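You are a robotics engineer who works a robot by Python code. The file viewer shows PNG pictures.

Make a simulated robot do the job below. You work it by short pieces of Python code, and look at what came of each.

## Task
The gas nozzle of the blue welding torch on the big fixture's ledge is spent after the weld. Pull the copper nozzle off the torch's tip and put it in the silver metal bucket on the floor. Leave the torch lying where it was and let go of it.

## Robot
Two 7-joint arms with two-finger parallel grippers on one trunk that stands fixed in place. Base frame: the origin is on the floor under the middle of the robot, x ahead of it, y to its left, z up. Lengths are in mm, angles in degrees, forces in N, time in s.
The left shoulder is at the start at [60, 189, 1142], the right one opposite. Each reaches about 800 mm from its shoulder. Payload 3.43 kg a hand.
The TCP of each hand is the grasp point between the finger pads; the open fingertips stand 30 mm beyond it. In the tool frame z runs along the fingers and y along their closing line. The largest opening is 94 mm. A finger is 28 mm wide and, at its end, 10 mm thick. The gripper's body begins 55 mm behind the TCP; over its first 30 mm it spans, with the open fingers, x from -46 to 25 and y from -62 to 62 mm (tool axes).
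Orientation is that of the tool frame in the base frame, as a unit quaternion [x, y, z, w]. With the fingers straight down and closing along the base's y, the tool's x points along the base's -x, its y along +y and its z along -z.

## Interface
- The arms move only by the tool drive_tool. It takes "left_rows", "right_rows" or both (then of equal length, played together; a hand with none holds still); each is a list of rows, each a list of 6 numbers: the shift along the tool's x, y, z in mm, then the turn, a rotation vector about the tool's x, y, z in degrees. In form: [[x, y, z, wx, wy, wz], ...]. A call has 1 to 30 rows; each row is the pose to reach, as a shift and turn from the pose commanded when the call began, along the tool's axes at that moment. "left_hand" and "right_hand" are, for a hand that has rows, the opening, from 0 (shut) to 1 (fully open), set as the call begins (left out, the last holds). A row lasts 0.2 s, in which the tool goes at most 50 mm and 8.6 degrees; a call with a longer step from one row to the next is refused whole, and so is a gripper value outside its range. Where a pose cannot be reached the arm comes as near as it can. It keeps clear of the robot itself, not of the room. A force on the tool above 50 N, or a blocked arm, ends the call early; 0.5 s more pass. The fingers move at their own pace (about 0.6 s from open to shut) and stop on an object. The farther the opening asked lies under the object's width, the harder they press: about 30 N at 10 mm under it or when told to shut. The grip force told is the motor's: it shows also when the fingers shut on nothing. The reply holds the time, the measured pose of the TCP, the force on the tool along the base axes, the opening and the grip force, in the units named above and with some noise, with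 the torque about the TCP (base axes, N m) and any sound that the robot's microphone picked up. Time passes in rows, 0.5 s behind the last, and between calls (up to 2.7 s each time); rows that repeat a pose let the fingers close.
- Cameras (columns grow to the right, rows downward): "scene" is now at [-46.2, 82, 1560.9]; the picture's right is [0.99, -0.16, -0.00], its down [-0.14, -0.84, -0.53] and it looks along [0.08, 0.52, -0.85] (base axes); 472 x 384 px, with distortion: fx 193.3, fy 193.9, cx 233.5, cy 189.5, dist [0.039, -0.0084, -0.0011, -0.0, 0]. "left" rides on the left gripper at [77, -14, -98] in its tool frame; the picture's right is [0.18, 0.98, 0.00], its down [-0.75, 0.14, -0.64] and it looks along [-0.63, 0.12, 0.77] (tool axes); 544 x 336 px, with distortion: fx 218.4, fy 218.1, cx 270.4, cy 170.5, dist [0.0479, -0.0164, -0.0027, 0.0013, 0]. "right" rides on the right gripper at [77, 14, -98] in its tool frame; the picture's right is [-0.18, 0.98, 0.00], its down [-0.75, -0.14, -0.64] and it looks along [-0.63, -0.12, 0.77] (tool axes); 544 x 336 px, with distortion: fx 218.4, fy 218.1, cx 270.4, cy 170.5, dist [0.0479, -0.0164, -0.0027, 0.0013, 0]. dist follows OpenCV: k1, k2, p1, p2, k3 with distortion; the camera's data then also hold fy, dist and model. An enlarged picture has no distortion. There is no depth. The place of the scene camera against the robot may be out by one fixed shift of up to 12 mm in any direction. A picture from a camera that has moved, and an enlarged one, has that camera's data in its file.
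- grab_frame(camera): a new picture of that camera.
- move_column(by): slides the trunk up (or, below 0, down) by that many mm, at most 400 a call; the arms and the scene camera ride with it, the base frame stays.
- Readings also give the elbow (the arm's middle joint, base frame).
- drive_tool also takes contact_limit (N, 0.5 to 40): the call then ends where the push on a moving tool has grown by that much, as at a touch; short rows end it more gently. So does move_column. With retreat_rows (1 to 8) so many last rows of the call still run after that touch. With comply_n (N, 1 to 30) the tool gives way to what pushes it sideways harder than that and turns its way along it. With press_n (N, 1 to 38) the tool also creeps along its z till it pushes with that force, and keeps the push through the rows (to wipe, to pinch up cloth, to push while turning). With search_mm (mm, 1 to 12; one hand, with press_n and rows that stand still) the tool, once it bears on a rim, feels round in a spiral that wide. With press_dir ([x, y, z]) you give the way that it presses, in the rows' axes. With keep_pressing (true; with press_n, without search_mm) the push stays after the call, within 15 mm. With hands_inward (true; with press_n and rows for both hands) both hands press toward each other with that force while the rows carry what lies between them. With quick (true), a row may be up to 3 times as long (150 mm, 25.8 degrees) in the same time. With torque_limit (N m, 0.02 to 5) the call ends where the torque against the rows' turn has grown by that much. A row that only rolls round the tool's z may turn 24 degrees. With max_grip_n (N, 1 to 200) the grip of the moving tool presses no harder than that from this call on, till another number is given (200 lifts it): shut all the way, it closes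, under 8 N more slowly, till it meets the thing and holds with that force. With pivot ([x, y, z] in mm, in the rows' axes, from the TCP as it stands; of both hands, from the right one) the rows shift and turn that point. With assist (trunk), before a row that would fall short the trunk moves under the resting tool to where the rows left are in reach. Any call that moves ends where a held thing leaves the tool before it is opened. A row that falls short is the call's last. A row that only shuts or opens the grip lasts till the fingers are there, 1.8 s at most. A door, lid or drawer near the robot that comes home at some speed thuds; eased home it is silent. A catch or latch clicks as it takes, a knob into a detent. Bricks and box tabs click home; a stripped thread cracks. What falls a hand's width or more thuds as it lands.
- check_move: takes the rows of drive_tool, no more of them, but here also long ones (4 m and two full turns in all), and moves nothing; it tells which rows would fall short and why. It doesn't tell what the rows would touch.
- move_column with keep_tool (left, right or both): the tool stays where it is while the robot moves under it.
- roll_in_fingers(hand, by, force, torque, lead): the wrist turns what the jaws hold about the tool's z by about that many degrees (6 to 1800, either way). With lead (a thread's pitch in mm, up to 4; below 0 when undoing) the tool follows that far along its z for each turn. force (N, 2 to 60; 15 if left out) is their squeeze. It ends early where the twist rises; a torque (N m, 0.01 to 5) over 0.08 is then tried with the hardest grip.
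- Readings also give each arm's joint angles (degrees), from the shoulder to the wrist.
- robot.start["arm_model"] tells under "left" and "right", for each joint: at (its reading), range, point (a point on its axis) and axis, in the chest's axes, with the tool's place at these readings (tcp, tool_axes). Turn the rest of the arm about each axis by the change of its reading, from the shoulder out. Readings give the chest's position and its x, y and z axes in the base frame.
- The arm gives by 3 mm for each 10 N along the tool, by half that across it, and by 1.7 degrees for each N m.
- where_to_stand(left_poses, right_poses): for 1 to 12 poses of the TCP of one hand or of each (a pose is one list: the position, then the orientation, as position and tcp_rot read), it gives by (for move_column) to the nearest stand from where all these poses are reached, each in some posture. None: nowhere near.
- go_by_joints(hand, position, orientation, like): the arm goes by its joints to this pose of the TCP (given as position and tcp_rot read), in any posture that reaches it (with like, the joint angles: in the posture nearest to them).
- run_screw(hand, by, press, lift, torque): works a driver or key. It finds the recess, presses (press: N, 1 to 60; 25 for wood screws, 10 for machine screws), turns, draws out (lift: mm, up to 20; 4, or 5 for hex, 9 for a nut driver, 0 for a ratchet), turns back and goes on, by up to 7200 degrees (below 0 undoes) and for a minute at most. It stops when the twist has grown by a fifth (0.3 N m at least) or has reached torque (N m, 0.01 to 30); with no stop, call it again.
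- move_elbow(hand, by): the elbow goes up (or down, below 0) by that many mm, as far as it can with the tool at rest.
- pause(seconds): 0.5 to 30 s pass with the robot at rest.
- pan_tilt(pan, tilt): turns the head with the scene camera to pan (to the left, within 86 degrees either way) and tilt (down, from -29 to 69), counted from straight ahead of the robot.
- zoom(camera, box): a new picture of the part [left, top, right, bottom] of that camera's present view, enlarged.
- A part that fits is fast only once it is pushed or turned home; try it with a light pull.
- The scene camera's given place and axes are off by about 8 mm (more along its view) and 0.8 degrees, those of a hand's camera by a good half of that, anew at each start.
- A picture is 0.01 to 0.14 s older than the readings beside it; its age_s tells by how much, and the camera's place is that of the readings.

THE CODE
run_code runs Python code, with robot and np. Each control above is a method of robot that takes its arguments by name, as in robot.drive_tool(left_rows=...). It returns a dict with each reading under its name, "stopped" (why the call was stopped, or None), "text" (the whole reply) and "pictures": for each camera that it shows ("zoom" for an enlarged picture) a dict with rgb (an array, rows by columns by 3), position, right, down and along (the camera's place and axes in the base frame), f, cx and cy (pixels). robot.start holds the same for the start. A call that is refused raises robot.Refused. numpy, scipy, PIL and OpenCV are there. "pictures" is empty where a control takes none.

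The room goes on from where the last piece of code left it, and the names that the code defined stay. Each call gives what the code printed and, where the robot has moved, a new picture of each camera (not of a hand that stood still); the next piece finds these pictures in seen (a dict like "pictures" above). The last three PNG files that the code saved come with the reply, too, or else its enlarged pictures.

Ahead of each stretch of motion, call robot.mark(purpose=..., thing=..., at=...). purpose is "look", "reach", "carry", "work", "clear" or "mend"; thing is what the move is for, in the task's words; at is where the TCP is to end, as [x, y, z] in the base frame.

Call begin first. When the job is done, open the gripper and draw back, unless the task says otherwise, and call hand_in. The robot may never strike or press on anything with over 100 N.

Request:
begin()

```text
The code runs in /workdir/runs/start0.
time: 0.0
left_position: [173.1, 527.9, 981.1]
left_tcp_rot: [0.0, 1.0, -0.001, 0.0]
left_ft_force: [0.1, 0.2, 0.1]
left_ft_torque: [0.04, 0.0, 0.01]
left_grip_width: 93.9
left_finger_force: 0.1
left_joint angles: [71.6, 18.3, 20.6, 107.1, 0.0, 34.0, -71.6]
left_elbow: [114.9, 354.4, 1393.9]
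right_position: [346.0, 52.2, 1091.7]
right_tcp_rot: [-0.001, 1.0, -0.001, 0.0]
right_ft_force: [0.3, 1.0, -0.9]
right_ft_torque: [-0.03, -0.01, 0.03]
right_grip_width: 93.9
right_finger_force: 0.1
right_joint angles: [-39.9, 10.8, 15.5, 98.8, 0.0, 55.0, 39.9]
right_elbow: [160.9, -107.4, 1425.8]
trunk travel left (down, up): [-714.0, 276.0]
chest position: [1.2, 1.9, 1142.3]
chest axes: [[1.0, 0.0, -0.0005], [0.0, 1.0, -0.0016], [0.0005, 0.0016, 1.0]]
head pan, tilt: [80.7, 58.2]
at 0 s; pictures: scene, right, left
```

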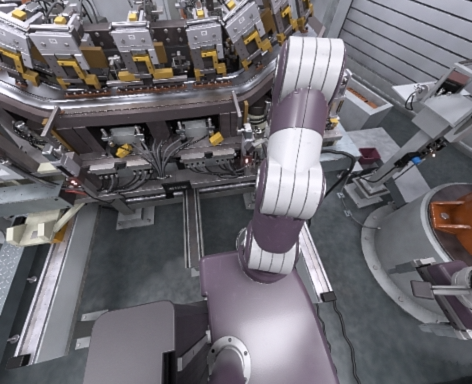

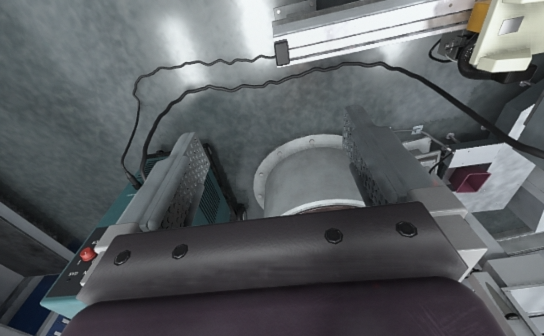

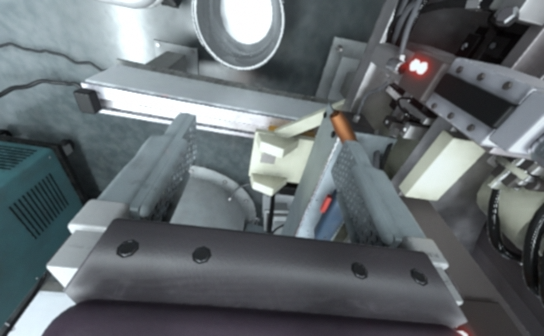

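```python
import json
print(robot.start.keys())
for k,p in robot.start['pictures'].items():
    print(k,{a:b for a,b in p.items() if a!='rgb'})
print(robot.start['arm_model'])
from PIL import Image
def save(p,name,s=2):
    im=Image.fromarray(p['rgb']); im=im.resize((int(im.width*s),int(im.height*s)),Image.LANCZOS); im.save(name)
save(robot.start['pictures']['scene'],'s.png',3)
save(robot.start['pictures']['left'],'l.png',2.5)
z=robot.zoom(camera='left',box=[250,80,410,250])
print(z['text']); save(z['pictures']['zoom'],'z.png',1.5)
```

```text
dict_keys(['stopped', 'text', 'time', 'left_position', 'left_tcp_rot', 'left_ft_force', 'left_ft_torque', 'left_grip_width', 'left_finger_force', 'left_joint angles', 'left_elbow', 'right_position', 'right_tcp_rot', 'right_ft_force', 'right_ft_torque', 'right_grip_width', 'right_finger_force', 'right_joint angles', 'right_elbow', 'trunk travel left (down, up)', 'chest position', 'chest axes', 'head pan, tilt', 'pictures', 'arm_model'])
scene {'position': array([ -46.2,   82. , 1560.9]), 'right': array([ 9.870e-01, -1.609e-01, -3.000e-04]), 'down': array([-0.137 , -0.8398, -0.5254]), 'along': array([ 0.0843,  0.5186, -0.8509]), 'f': 193.3, 'cx': 233.5, 'cy': 189.5, 'fy': 193.9, 'dist': array([ 0.039 , -0.0084, -0.0011, -0.    ,  0.    ]), 'model': 'radial', 'age_s': 0.046}
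right {'position': array([ 268.3,   64.7, 1191.4]), 'right': array([ 0.1841,  0.9829, -0.001 ]), 'down': array([ 0.754 , -0.1406,  0.6415]), 'along': array([ 0.6305, -0.1188, -0.767 ]), 'f': 218.4, 'cx': 270.4, 'cy': 170.5, 'fy': 218.1, 'dist': array([ 0.0479, -0.0164, -0.0027,  0.0013,  0.    ]), 'model': 'radial', 'age_s': 0.026}
left {'position': array([  96. ,  515.7, 1081. ]), 'right': array([-1.835e-01,  9.830e-01, -8.000e-04]), 'down': array([0.7538, 0.1412, 0.6417]), 'along': array([ 0.631 ,  0.1172, -0.7669]), 'f': 218.4, 'cx': 270.4, 'cy': 170.5, 'fy': 218.1, 'dist': array([ 0.0479, -0.0164, -0.0027,  0.0013,  0.    ]), 'model': 'radial', 'age_s': 0.035}
{'left': {'at': [71.58, 18.31, 20.62, 107.05, -0.03, 33.98, -71.56], 'range': [[-129.0, 129.0], [-18.0, 155.0], [-26.0, 95.0], [2.0, 147.0], [-164.0, 164.0], [-115.0, 55.0], [-172.0, 172.0]], 'point': [[59.4, 187.2, -99.3], [59.4, 187.0, 0.7], [75.1, 234.1, 151.5], [115.0, 354.2, 253.5], [139.5, 427.5, 201.3], [172.1, 525.3, 49.0], [172.1, 525.5, -21.0]], 'axis': [[-0.0005, -0.0016, 1.0], [-0.9488, 0.316, 0.0], [-0.9488, 0.316, 0.0], [-0.9488, 0.316, 0.0], [-0.1772, -0.5321, 0.8279], [-0.9486, 0.3163, 0.0002], [-0.0005, -0.0023, 1.0]], 'slides': [False, False, False, False, False, False, False], 'tcp': [172.2, 525.8, -156.0], 'tool_axes': [[-1.0, 0.0, -0.0005], [0.0, 1.0, 0.0023], [0.0005, 0.0023, -1.0]]}, 'right': {'at': [-39.93, 10.76, 15.46, 98.81, 0.03, 54.95, 39.92], 'range': [[-129.0, 129.0], [-18.0, 155.0], [-26.0, 95.0], [2.0, 147.0], [-164.0, 164.0], [-115.0, 55.0], [-172.0, 172.0]], 'point': [[59.4, -190.5, -99.9], [59.4, -190.7, 0.1], [82.0, -171.9, 156.1], [159.6, -107.1, 283.4], [229.2, -48.8, 262.2], [344.8, 48.1, 156.9], [344.8, 48.2, 86.9]], 'axis': [[0.0005, 0.0016, -1.0], [-0.6418, 0.7669, 0.0009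], [-0.6418, 0.7669, 0.0009], [-0.6418, 0.7669, 0.0009], [0.6283, 0.5265, -0.5728], [-0.6416, 0.767, 0.0013], [0.0005, 0.0021, -1.0]], 'slides': [False, False, False, False, False, False, False], 'tcp': [344.9, 48.5, -48.1], 'tool_axes': [[-1.0, 0.0001, -0.0005], [0.0001, 1.0, 0.0021], [0.0005, 0.0021, -1.0]]}}
1.97 times; it has an f, cx and cy of its own
at 0 s; pictures: s.png, l.png, z.png
```

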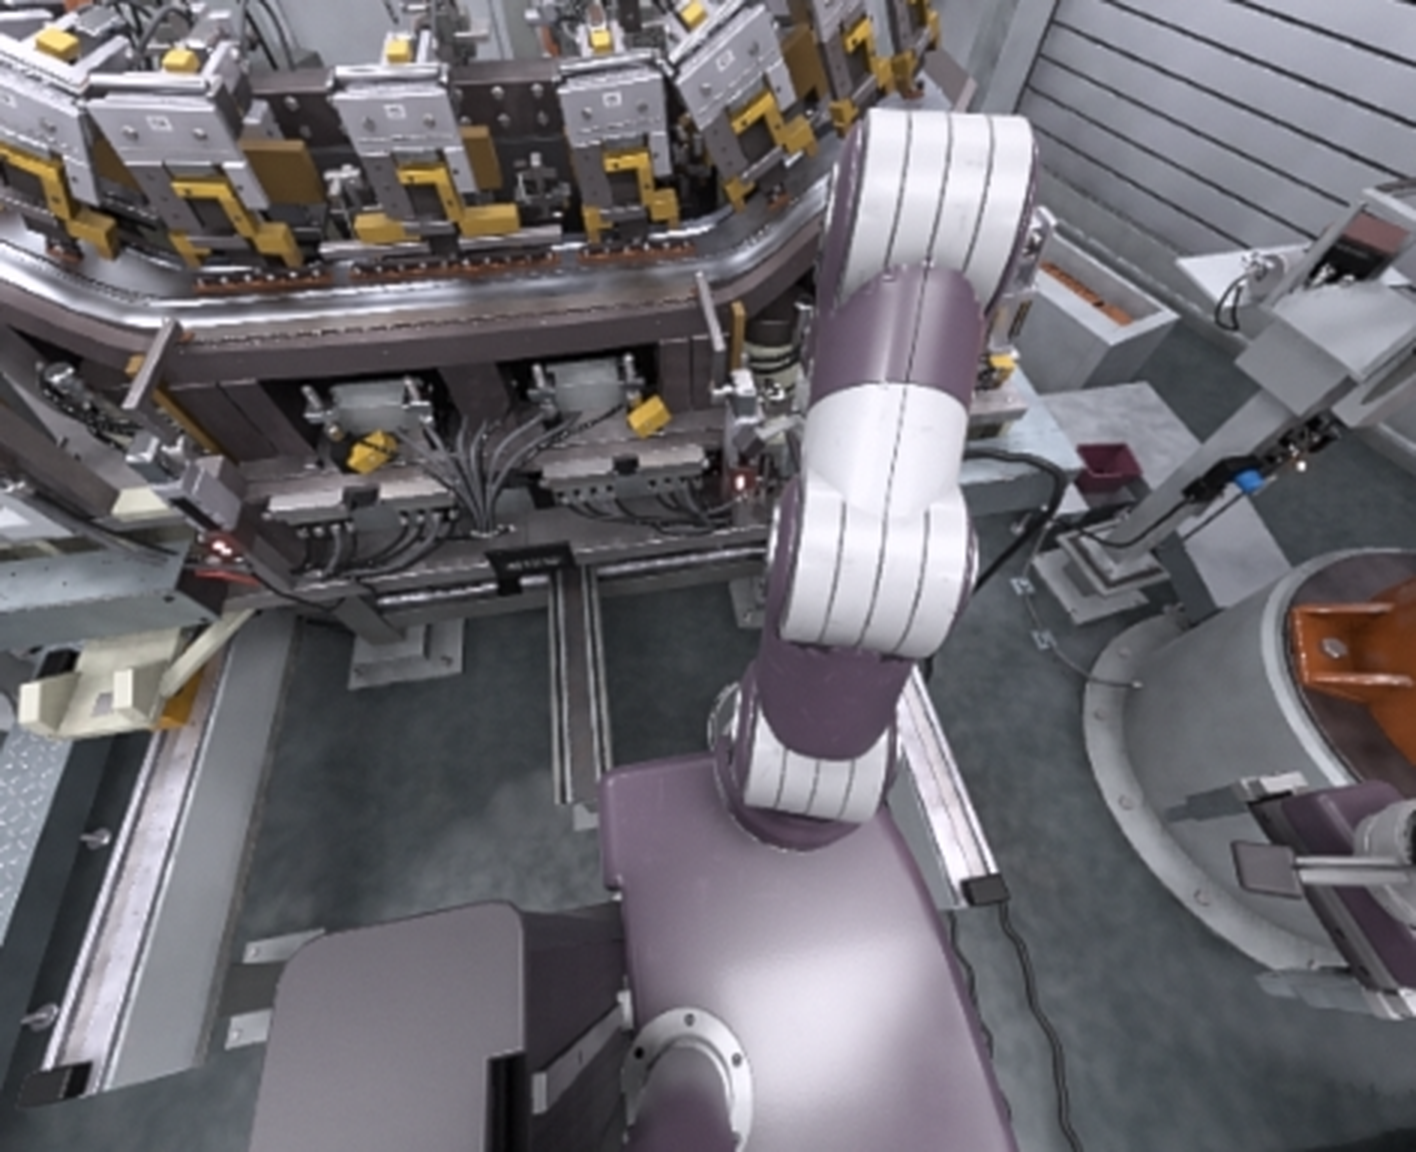

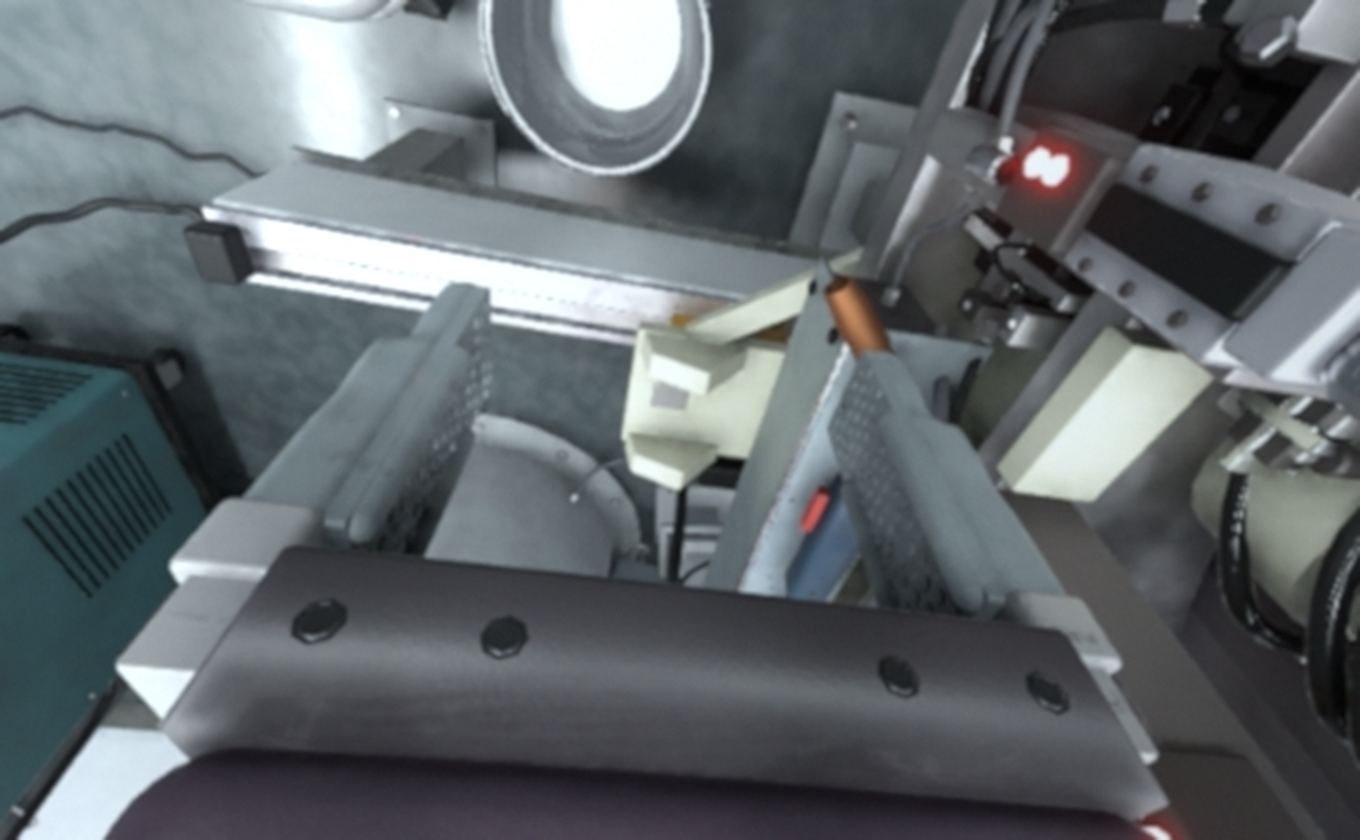

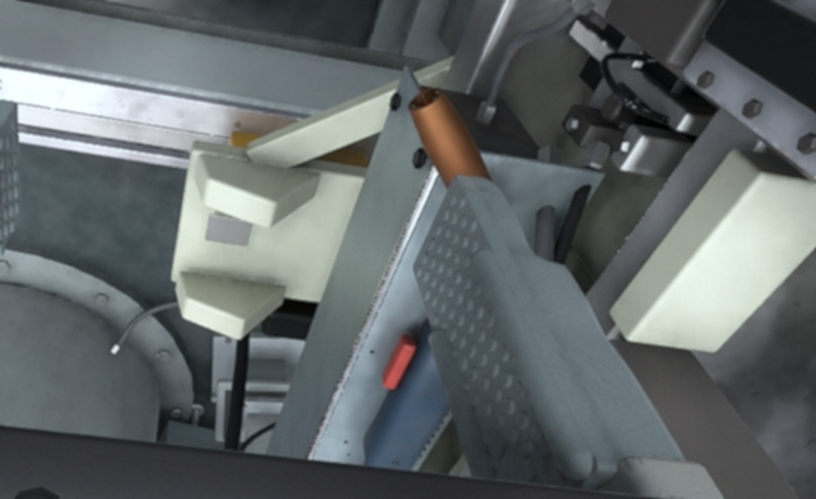

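```python
z1=robot.zoom(camera='scene',box=[300,110,400,200]); save(z1['pictures']['zoom'],'z1.png',2)
z2=robot.zoom(camera='scene',box=[210,90,310,200]); save(z2['pictures']['zoom'],'z2.png',2)
z3=robot.zoom(camera='left',box=[310,95,380,150]); save(z3['pictures']['zoom'],'z3.png',2)
for z in (z1,z2,z3): print({a:b for a,b in z['pictures']['zoom'].items() if a!='rgb'}, z['pictures']['zoom']['rgb'].shape)
```

```text
{'position': array([ -46.2,   82. , 1560.9]), 'right': array([ 9.870e-01, -1.609e-01, -3.000e-04]), 'down': array([-0.137 , -0.8398, -0.5254]), 'along': array([ 0.0843,  0.5186, -0.8509]), 'f': 833.1, 'cx': -256.5, 'cy': 337.6, 'age_s': 0.046} (383, 472, 3)
{'position': array([ -46.2,   82. , 1560.9]), 'right': array([ 9.870e-01, -1.609e-01, -3.000e-04]), 'down': array([-0.137 , -0.8398, -0.5254]), 'along': array([ 0.0843,  0.5186, -0.8509]), 'f': 681.9, 'cx': 143.2, 'cy': 345.8, 'age_s': 0.046} (383, 472, 3)
{'position': array([  96. ,  515.7, 1081. ]), 'right': array([-1.835e-01,  9.830e-01, -8.000e-04]), 'down': array([0.7538, 0.1412, 0.6417]), 'along': array([ 0.631 ,  0.1172, -0.7669]), 'f': 1328.2, 'cx': -176.1, 'cy': 455.0, 'age_s': 0.035} (333, 544, 3)
at 0 s; pictures: z1.png, z2.png, z3.png
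```

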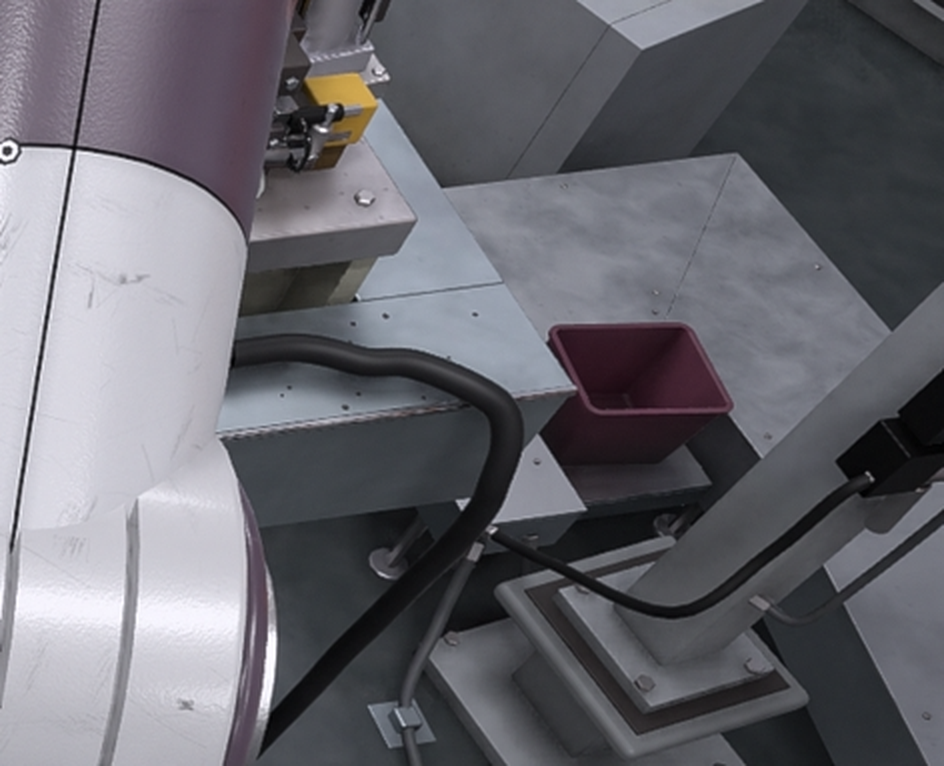

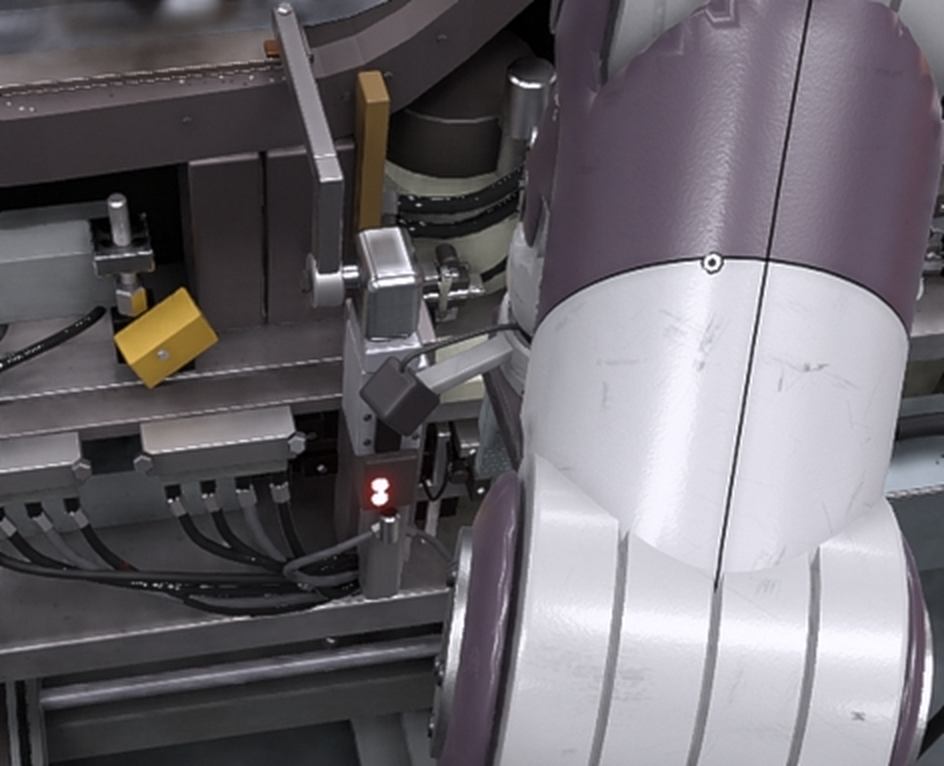

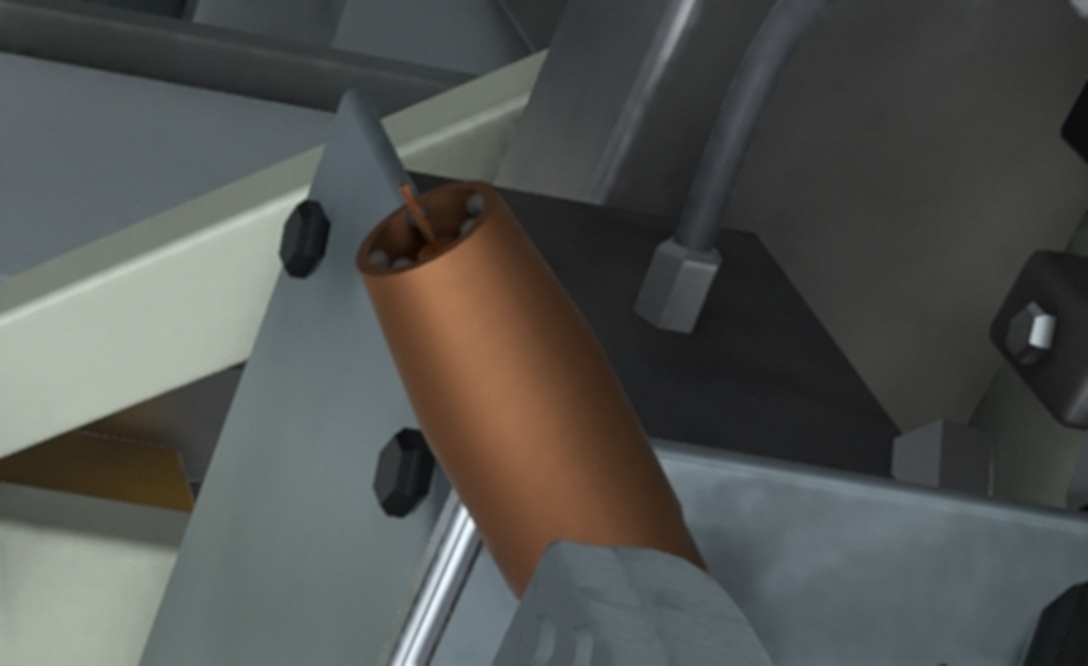

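```python
import cv2
from scipy.spatial.transform import Rotation as Rot
np.set_printoptions(precision=3,suppress=True)
def ray(p,u,v,s=1):
    u=(u+0.5)/s-0.5; v=(v+0.5)/s-0.5
    if 'dist' in p:
        K=np.array([[p['f'],0,p['cx']],[0,p['fy'],p['cy']],[0,0,1]])
        x,y=cv2.undistortPoints(np.array([[[u,v]]],float),K,np.array(p['dist']))[0,0]
    else:
        x=(u-p['cx'])/p['f']; y=(v-p['cy'])/p['f']
    d=np.array(p['along'])+x*np.array(p['right'])+y*np.array(p['down'])
    return np.array(p['position']),d/np.linalg.norm(d)
def atz(r,z):
    o,d=r; return o+d*(z-o[2])/d[2]
def tri(rs):
    A=np.zeros((3,3));b=np.zeros(3)
    for o,d in rs:
        M=np.eye(3)-np.outer(d,d);A+=M;b+=M@o
    x=np.linalg.solve(A,b)
    return x,[float(np.linalg.norm(np.cross(x-o,d))) for o,d in rs]
def proj(p,X,s=1):
    r=np.array(X,float)-p['position']; a=r@p['along']; x=r@p['right']/a; y=r@p['down']/a
    if 'dist' in p:
        k1,k2,p1,p2,k3=p['dist']; r2=x*x+y*y; g=1+k1*r2+k2*r2*r2
        x,y=x*g+2*p1*x*y+p2*(r2+2*x*x), y*g+p1*(r2+2*y*y)+2*p2*x*y
    return np.array([(x*p['f']+p['cx']+.5)*s-.5,(y*p.get('fy',p['f'])+p['cy']+.5)*s-.5])
Z0=z['pictures']['zoom'];Z1=z1['pictures']['zoom'];Z2=z2['pictures']['zoom'];Z3=z3['pictures']['zoom']
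L0=robot.start['pictures']['left'];S0=robot.start['pictures']['scene'];R0=robot.start['pictures']['right']
for h in (700,750,780,800,820,850):
    print(h,atz(ray(Z1,218,437,2),h),atz(ray(Z1,575,390,2),h),atz(ray(Z0,435,170,1.5),h),atz(ray(Z0,312,460,1.5),h), atz(ray(Z2,890,495,2),h))
print('red led',tri([ray(Z2,380,492,2),ray(L0,1046,165,2.5)]))
for h in (750,780,800,820):
    print(h,'tip',atz(ray(Z3,428,228,2),h),'noz',atz(ray(Z3,605,560,2),h),'trig',atz(ray(Z0,400,362,1.5),h),'handle',atz(ray(Z0,395,455,1.5),h),'cable',atz(ray(Z1,235,352,2),h))
print('rail end',tri([ray(S0,985,888,3),ray(L0,212,252,2.5),ray(R0,282,53)]))
for h in (200,250,300):
    print(h,[atz(ray(L0,u,v,2.5),h) for u,v in ((481,30),(712,45),(605,175))])
```

```text
700 [549.345 712.744 700.   ] [804.499 712.773 700.   ] [248.274 689.662 700.   ] [320.218 690.814 700.   ] [554.209 713.782 700.   ]
750 [514.757 676.111 750.   ] [755.091 676.139 750.   ] [228.291 666.832 750.   ] [290.793 667.833 750.   ] [519.338 677.089 750.   ]
780 [494.004 654.132 780.   ] [725.447 654.158 780.   ] [216.301 653.135 780.   ] [273.138 654.045 780.   ] [498.416 655.073 780.   ]
800 [480.168 639.478 800.   ] [705.684 639.504 800.   ] [208.307 644.003 800.   ] [261.368 644.852 800.   ] [484.467 640.396 800.   ]
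820 [466.333 624.825 820.   ] [685.921 624.85  820.   ] [200.314 634.871 820.   ] [249.598 635.66  820.   ] [470.519 625.718 820.   ]
850 [445.58  602.846 850.   ] [656.276 602.87  850.   ] [188.324 621.173 850.   ] [231.943 621.871 850.   ] [449.596 603.703 850.   ]
red led (array([135.723, 722.047, 771.047]), [7.521065687454942, 7.521065687454995])
750 tip [232.188 646.909 750.   ] noz [276.857 691.562 750.   ] trig [266.54 676.18 750.  ] handle [286.657 683.523 750.   ] cable [553.299 741.977 750.   ]
780 tip [219.845 635.017 780.   ] noz [260.465 675.623 780.   ] trig [251.084 661.635 780.   ] handle [269.377 668.313 780.   ] cable [531.12  717.561 780.   ]
800 tip [211.616 627.089 800.   ] noz [249.537 664.997 800.   ] trig [240.779 651.938 800.   ] handle [257.857 658.172 800.   ] cable [516.334 701.283 800.   ]
820 tip [203.387 619.161 820.   ] noz [238.61  654.371 820.   ] trig [230.474 642.241 820.   ] handle [246.337 648.032 820.   ] cable [501.548 685.006 820.   ]
rail end (array([417.325,  70.606, 500.061]), [9.164062064321596, 8.065339094110833, 2.0436893296660776])
200 [array([212.729, 279.81 , 200.   ]), array([172.082, 575.701, 200.   ]), array([354.699, 453.236, 200.   ])]
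250 [array([206.104, 293.198, 250.   ]), array([167.764, 572.296, 250.   ]), array([340.017, 456.781, 250.   ])]
300 [array([199.479, 306.585, 300.   ]), array([163.446, 568.891, 300.   ]), array([325.335, 460.327, 300.   ])]
at 0 s; pictures: none, as the robot has not moved
```

```python
Z0=robot.zoom(camera='left',box=[250,80,410,250])['pictures']['zoom']
for h in (700,750,780,800,820,850):
    print(h,atz(ray(Z1,218,437,2),h),atz(ray(Z1,575,390,2),h),atz(ray(Z0,435,170,1.5),h),atz(ray(Z0,312,460,1.5),h), atz(ray(Z3,465,510,2),h))
for h in (750,780,800,820):
    print(h,'tip',atz(ray(Z3,428,228,2),h),'noz',atz(ray(Z3,605,560,2),h),'trig',atz(ray(Z0,400,362,1.5),h),'handle',atz(ray(Z0,395,455,1.5),h),'cable',atz(ray(Z1,235,352,2),h))
Z4=robot.zoom(camera='left',box=[290,175,370,250])['pictures']['zoom']; save(Z4,'z4.png',2)
Z5=robot.zoom(camera='left',box=[340,30,544,230])['pictures']['zoom']; save(Z5,'z5.png',2.5)
Z6=robot.zoom(camera='left',box=[150,0,330,110])['pictures']['zoom']; save(Z6,'z6.png',2)
```

```text
700 [549.345 712.744 700.   ] [804.499 712.773 700.   ] [300.981 692.465 700.   ] [653.074 699.089 700.   ] [299.284 691.286 700.   ]
750 [514.757 676.111 750.   ] [755.091 676.139 750.   ] [274.08  669.267 750.   ] [579.968 675.022 750.   ] [272.607 668.244 750.   ]
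780 [494.004 654.132 780.   ] [725.447 654.158 780.   ] [257.94  655.349 780.   ] [536.103 660.582 780.   ] [256.6   654.418 780.   ]
800 [480.168 639.478 800.   ] [705.684 639.504 800.   ] [247.18 646.07 800.  ] [506.861 650.955 800.   ] [245.929 645.201 800.   ]
820 [466.333 624.825 820.   ] [685.921 624.85  820.   ] [236.42  636.791 820.   ] [477.618 641.329 820.   ] [235.258 635.984 820.   ]
850 [445.58  602.846 850.   ] [656.276 602.87  850.   ] [220.28  622.872 850.   ] [433.754 626.889 850.   ] [219.251 622.158 850.   ]
750 tip [232.188 646.909 750.   ] noz [276.857 691.562 750.   ] trig [440.568 707.456 750.   ] handle [558.838 745.466 750.   ] cable [553.299 741.977 750.   ]
780 tip [219.845 635.017 780.   ] noz [260.465 675.623 780.   ] trig [409.338 690.077 780.   ] handle [516.889 724.642 780.   ] cable [531.12  717.561 780.   ]
800 tip [211.616 627.089 800.   ] noz [249.537 664.997 800.   ] trig [388.519 678.49  800.   ] handle [488.923 710.758 800.   ] cable [516.334 701.283 800.   ]
820 tip [203.387 619.161 820.   ] noz [238.61  654.371 820.   ] trig [367.699 666.904 820.   ] handle [460.957 696.875 820.   ] cable [501.548 685.006 820.   ]
at 0 s; pictures: z4.png, z5.png, z6.png
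```

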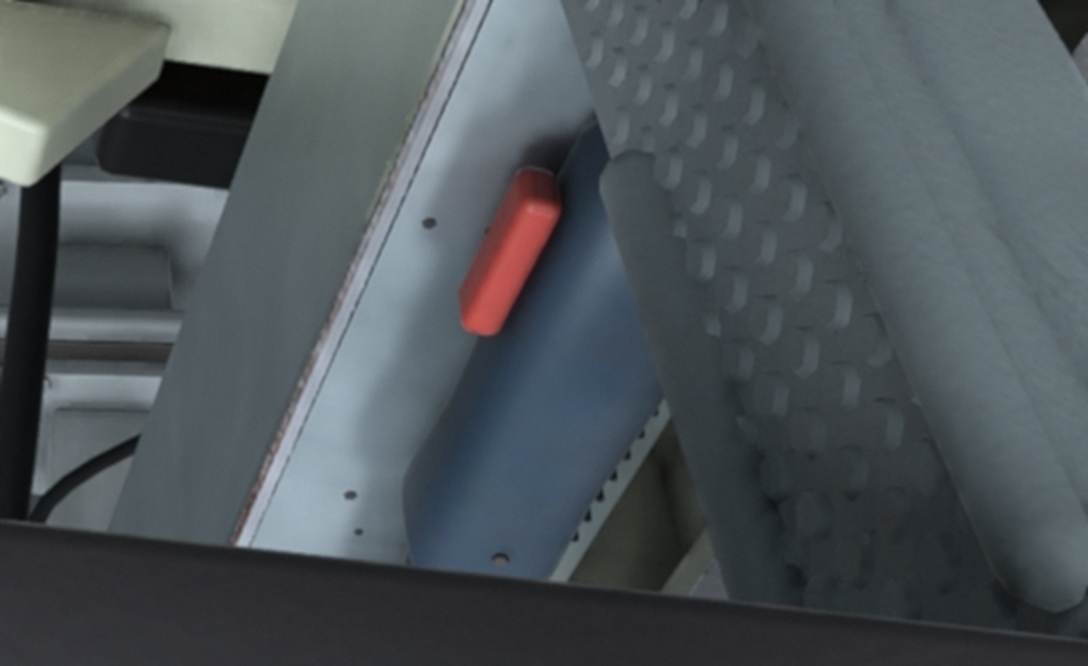

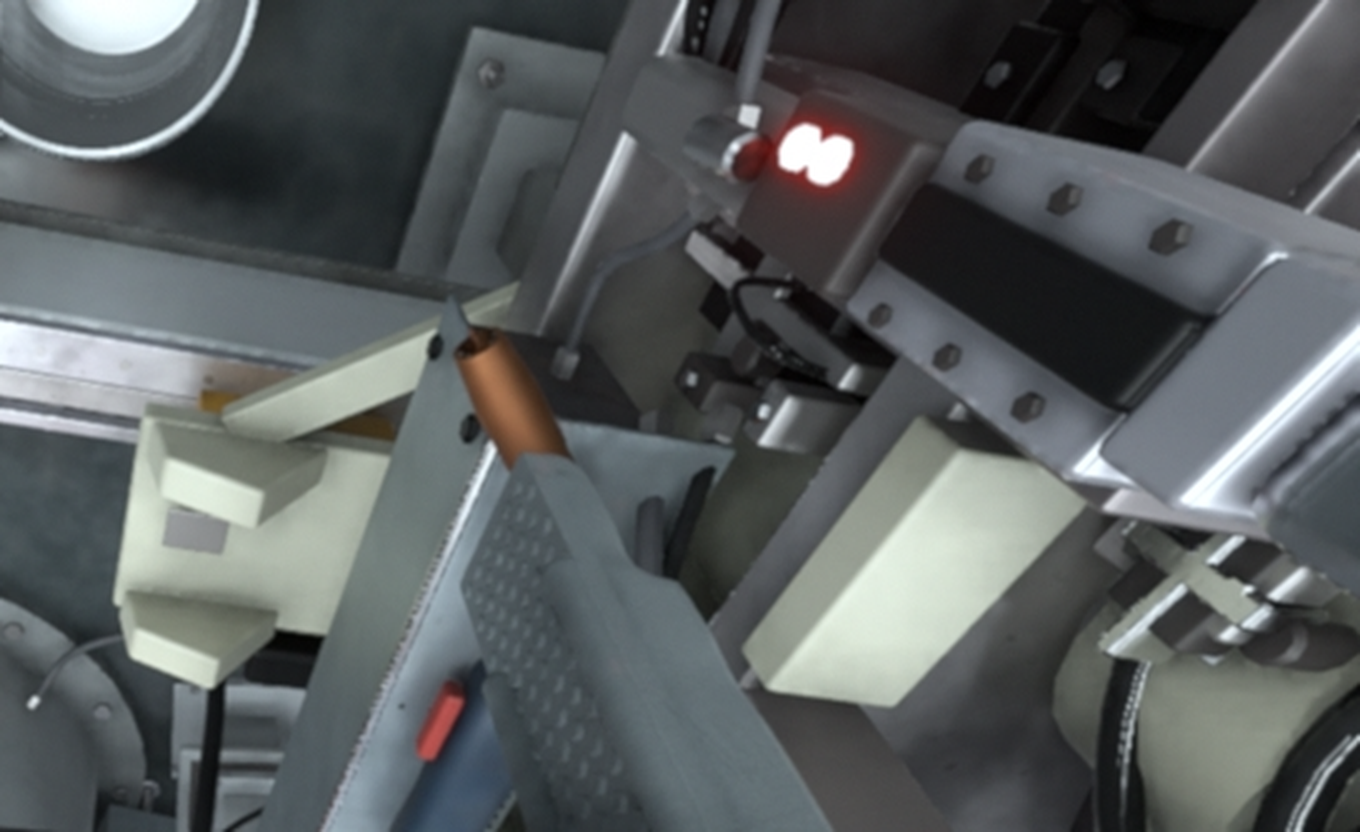

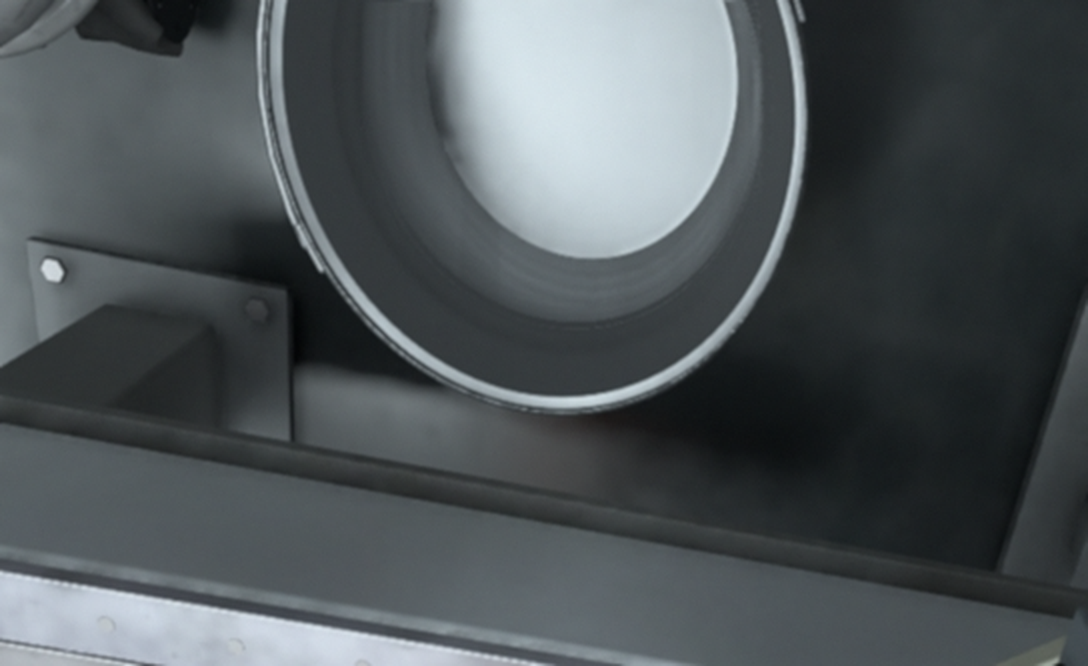

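```python
def frame(zd,yd):
    z_=np.array(zd,float);z_/=np.linalg.norm(z_)
    y_=np.array(yd,float);y_-=z_*(y_@z_);y_/=np.linalg.norm(y_)
    return Rot.from_matrix(np.c_[np.cross(y_,z_),y_,z_])
def zdir(az,tilt):
    a,t=np.radians([az,tilt]); return np.array([np.cos(a)*np.sin(t),np.sin(a)*np.sin(t),-np.cos(t)])
def hd(az): a=np.radians(az); return np.array([np.cos(a),np.sin(a),0])
def P(p,R): return [float(x) for x in p]+[float(x) for x in R.as_quat()]
tests=[('right','nozzle in place',[235,650,790],frame(zdir(78,85),hd(168))),
('right','handle in place',[380,700,790],frame(zdir(70,85),hd(160))),
('left','handle',[460,705,790],frame(zdir(65,30),hd(95))),
('right','bucket low',[215,390,90],frame(zdir(74,20),hd(164))),
('right','bucket mid',[215,390,170],frame(zdir(74,20),hd(164))),
('right','bucket rim',[215,400,260],frame(zdir(74,30),hd(164))),
('left','bucket low',[190,430,70],frame(zdir(0,0),hd(90))),
('right','meet',[320,400,880],frame(zdir(60,50),hd(135))),
('right','meet2',[280,470,860],frame(zdir(65,70),hd(135))),
]
for h,n,p,R in tests:
    r=robot.where_to_stand(**{h+'_poses':[P(p,R)]}); print(h,n,'->',r['text'])
# bucket fit
rim=[(268,10),(266,80),(280,170),(330,270),(400,350),(480,395),(565,406),(650,390),(730,325),(785,230),(802,130),(790,20)]
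bot=[(436,20),(440,100),(470,180),(530,243),(600,258),(670,232),(720,165),(737,80),(727,5)]
def circ(pts):
    A=np.c_[2*pts[:,0],2*pts[:,1],np.ones(len(pts))];b=(pts[:,:2]**2).sum(1);c=np.linalg.lstsq(A,b,rcond=None)[0];return c[:2],np.sqrt(c[2]+c[0]**2+c[1]**2)
print('bottom',circ(np.array([atz(ray(Z6,u,v,2),8) for u,v in bot])))
for h in (200,230,260,290,320): print(h,circ(np.array([atz(ray(Z6,u,v,2),h) for u,v in rim])))
```

```text
right nozzle in place -> by: None
right handle in place -> by: None
left handle -> by: -100.0
right bucket low -> by: None
right bucket mid -> by: None
right bucket rim -> by: -700.0
left bucket low -> by: -500.0
right meet -> by: -100.0
right meet2 -> by: -200.0
bottom (array([204.512, 441.131]), np.float64(100.03713264769625))
200 (array([208.761, 429.619]), np.float64(146.21933083176825))
230 (array([204.921, 432.55 ]), np.float64(141.24023897598005))
260 (array([201.081, 435.481]), np.float64(136.26114712019486))
290 (array([197.242, 438.413]), np.float64(131.28205526440917))
320 (array([193.402, 441.344]), np.float64(126.30296340862303))
at 0 s; pictures: scene
```

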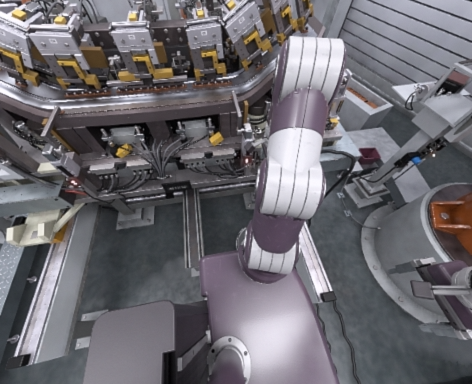

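```python
print('bolt a',tri([ray(Z2,367,443,2),ray(Z5,980,168,2.5)]))
print('bolt b',tri([ray(Z2,411,442,2),ray(Z5,878,315,2.5)]))
print('bolt c',tri([ray(Z2,367,420,2),ray(Z5,1065,200,2.5)]))
print('plate top a',tri([ray(Z2,360,348,2),ray(Z5,1275,258,2.5)]))
print('plate top b',tri([ray(Z2,425,345,2),ray(Z5,1095,455,2.5)]))
print('sensor',tri([ray(Z2,388,521,2),ray(Z5,750,158,2.5)]))
for uv in ((925,418),(958,448),(1085,500),(895,706),(765,688),(745,652)):
    print(uv,[atz(ray(Z5,*uv,2.5),h) for h in (780,820,860,900)])
state={'left':(np.array(robot.start['left_position'],float),Rot.from_quat(robot.start['left_tcp_rot'])),
       'right':(np.array(robot.start['right_position'],float),Rot.from_quat(robot.start['right_tcp_rot']))}
def rows_of(h,poses):
    p0,R0_=state[h]
    return [[float(x) for x in np.r_[R0_.inv().apply(np.array(p)-p0),np.degrees((R0_.inv()*R).as_rotvec())]] for p,R in poses]
def line(a,b,n,ease=True):
    (p0,Ra),(p1,Rb)=a,b; rv=(Ra.inv()*Rb).as_rotvec(); out=[]
    for i in range(1,n+1):
        s=i/n
        if ease: s=0.5*s+0.5*(3*s*s-2*s**3)
        out.append((np.array(p0)+(np.array(p1,float)-p0)*s,Ra*Rot.from_rotvec(rv*s)))
    return out
def camat(p,R):
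    c=dict(L0); p0,R0_=np.array(robot.start['left_position']),Rot.from_quat(robot.start['left_tcp_rot'])
    T=R*R0_.inv()
    c['position']=np.array(p)+T.apply(L0['position']-p0)
    for k in('right','down','along'): c[k]=T.apply(np.array(L0[k]))
    return c
pts={'tip':[216,631,790],'nozend':[260,675,790],'neck':[310,695,790],'h0':[360,700,790],'h1':[490,712,790]}
for p,az,t in (([200,605,900],45,20),([205,610,880],45,15),([210,620,860],45,15),([205,600,900],30,15)):
    c=camat(p,frame(zdir(az,t),hd(az+90))); print(p,az,t,c['position'],{k:proj(c,v).round() for k,v in pts.items()})
tgt=(np.array([205,610,880.]),frame(zdir(45,15),hd(135)))
print(robot.check_move(left_rows=rows_of('left',line(state['left'],tgt,8)+[([235,650,790],tgt[1])]))['text'])
```

```text
bolt a (array([147.23 , 842.548, 690.912]), [2.412628191723804, 2.412628191723833])
bolt b (array([  77.467,  475.572, 1119.344]), [8.701167604125855, 8.701167604125827])
bolt c (array([147.099, 851.518, 718.27 ]), [4.0555449552888625, 4.055544955288643])
plate top a (array([134.109, 829.867, 819.361]), [3.251996027822649, 3.2519960278227655])
plate top b (array([157.192, 720.769, 916.552]), [7.761525619375936, 7.761525619375904])
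sensor (array([145.825, 723.553, 734.865]), [8.602583032629694, 8.602583032629596])
(925, 418) [array([217.377, 807.983, 780.   ]), array([201.247, 769.141, 820.   ]), array([185.117, 730.299, 860.   ]), array([168.988, 691.458, 900.   ])]
(958, 448) [array([226.576, 828.924, 780.   ]), array([209.224, 787.3  , 820.   ]), array([191.872, 745.675, 860.   ]), array([174.519, 704.051, 900.   ])]
(1085, 500) [array([238.552, 894.796, 780.   ]), array([219.608, 844.418, 820.   ]), array([200.664, 794.04 , 860.   ]), array([181.721, 743.662, 900.   ])]
(895, 706) [array([359.375, 899.096, 780.   ]), array([324.375, 848.146, 820.   ]), array([289.375, 797.196, 860.   ]), array([254.375, 746.247, 900.   ])]
(765, 688) [array([359.502, 831.08 , 780.   ]), array([324.485, 789.169, 820.   ]), array([289.468, 747.258, 860.   ]), array([254.451, 705.347, 900.   ])]
(745, 652) [array([339.714, 808.911, 780.   ]), array([307.327, 769.946, 820.   ]), array([274.94 , 730.981, 860.   ]), array([242.552, 692.016, 900.   ])]
[200, 605, 900] 45 20 [133.384 520.848 967.482] {'tip': array([277.,  82.]), 'nozend': array([267., 126.]), 'neck': array([246., 147.]), 'h0': array([223., 159.]), 'h1': array([178., 181.])}
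[205, 610, 880] 45 15 [142.829 530.293 956.517] {'tip': array([276.,  99.]), 'nozend': array([265., 145.]), 'neck': array([243., 167.]), 'h0': array([219., 180.]), 'h1': array([171., 204.])}
[210, 620, 860] 45 15 [147.829 540.293 936.517] {'tip': array([274., 103.]), 'nozend': array([262., 152.]), 'neck': array([239., 175.]), 'h0': array([213., 188.]), 'h1': array([164., 211.])}
[205, 600, 900] 30 15 [124.318 539.1   976.517] {'tip': array([291.,  91.]), 'nozend': array([291., 137.]), 'neck': array([276., 162.]), 'h0': array([257., 177.]), 'h1': array([222., 206.])}
every row is in reach
at 0 s; pictures: scene
```

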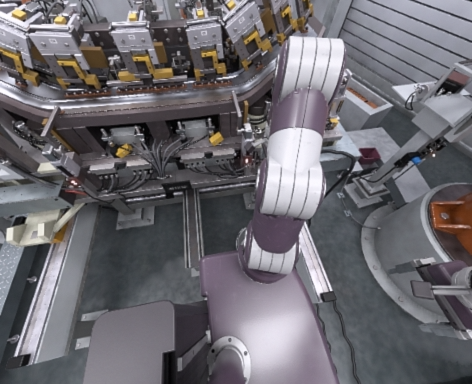

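```python
def drive(left=None,right=None,**kw):
    a={}
    if left is not None: a['left_rows']=rows_of('left',left)
    if right is not None: a['right_rows']=rows_of('right',right)
    r=robot.drive_tool(**a,**kw)
    for h,ps in (('left',left),('right',right)):
        if ps is not None:
            if r['stopped'] is None: state[h]=(np.array(ps[-1][0],float),ps[-1][1])
            else: state[h]=(np.array(r[h+'_position'],float),Rot.from_quat(r[h+'_tcp_rot']))
    print(r['text']); return r
tgt=(np.array([205,602,895.]),frame(zdir(36,15),hd(126)))
robot.mark(purpose='reach',thing='copper nozzle',at=[205,602,895])
r=drive(left=line(state['left'],tgt,7))
L1=robot.grab_frame(camera='left')['pictures']['left']; save(L1,'l.png',2.5)
A1=robot.zoom(camera='left',box=[185,65,325,215])['pictures']['zoom']; save(A1,'z1.png',2.5)
A2=robot.zoom(camera='left',box=[240,75,330,155])['pictures']['zoom']; save(A2,'z2.png',2)
```

```text
time: 2.5
left_position: [206.1, 603.4, 898.0]
left_tcp_rot: [-0.307, 0.943, 0.041, 0.123]
left_ft_force: [0.0, 0.2, -0.2]
left_ft_torque: [0.0, 0.0, -0.02]
left_grip_width: 93.9
left_finger_force: 0.0
left_joint angles: [75.1, 33.2, 26.9, 92.9, 32.1, 17.7, -69.0]
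left_elbow: [120.2, 424.5, 1324.8]
right_position: [345.9, 52.3, 1091.4]
right_tcp_rot: [-0.001, 1.0, -0.001, -0.001]
right_ft_force: [0.1, -0.5, 0.6]
right_ft_torque: [0.0, 0.01, 0.01]
right_grip_width: 93.9
right_finger_force: 0.1
right_joint angles: [-39.9, 10.8, 15.5, 98.8, 0.0, 55.0, 39.9]
right_elbow: [162.2, -103.0, 1424.4]
left joints allow a turn about the tool's z of: [110.0, -250.0]
trunk travel left (down, up): [-714.0, 276.0]
chest position: [1.2, 2.2, 1142.3]
chest axes: [[1.0, 0.0, -0.0006], [0.0, 1.0, -0.0018], [0.0006, 0.0018, 1.0]]
head pan, tilt: [80.7, 58.2]
at 3 s; pictures: scene, left, l.png, z1.png, z2.png
```

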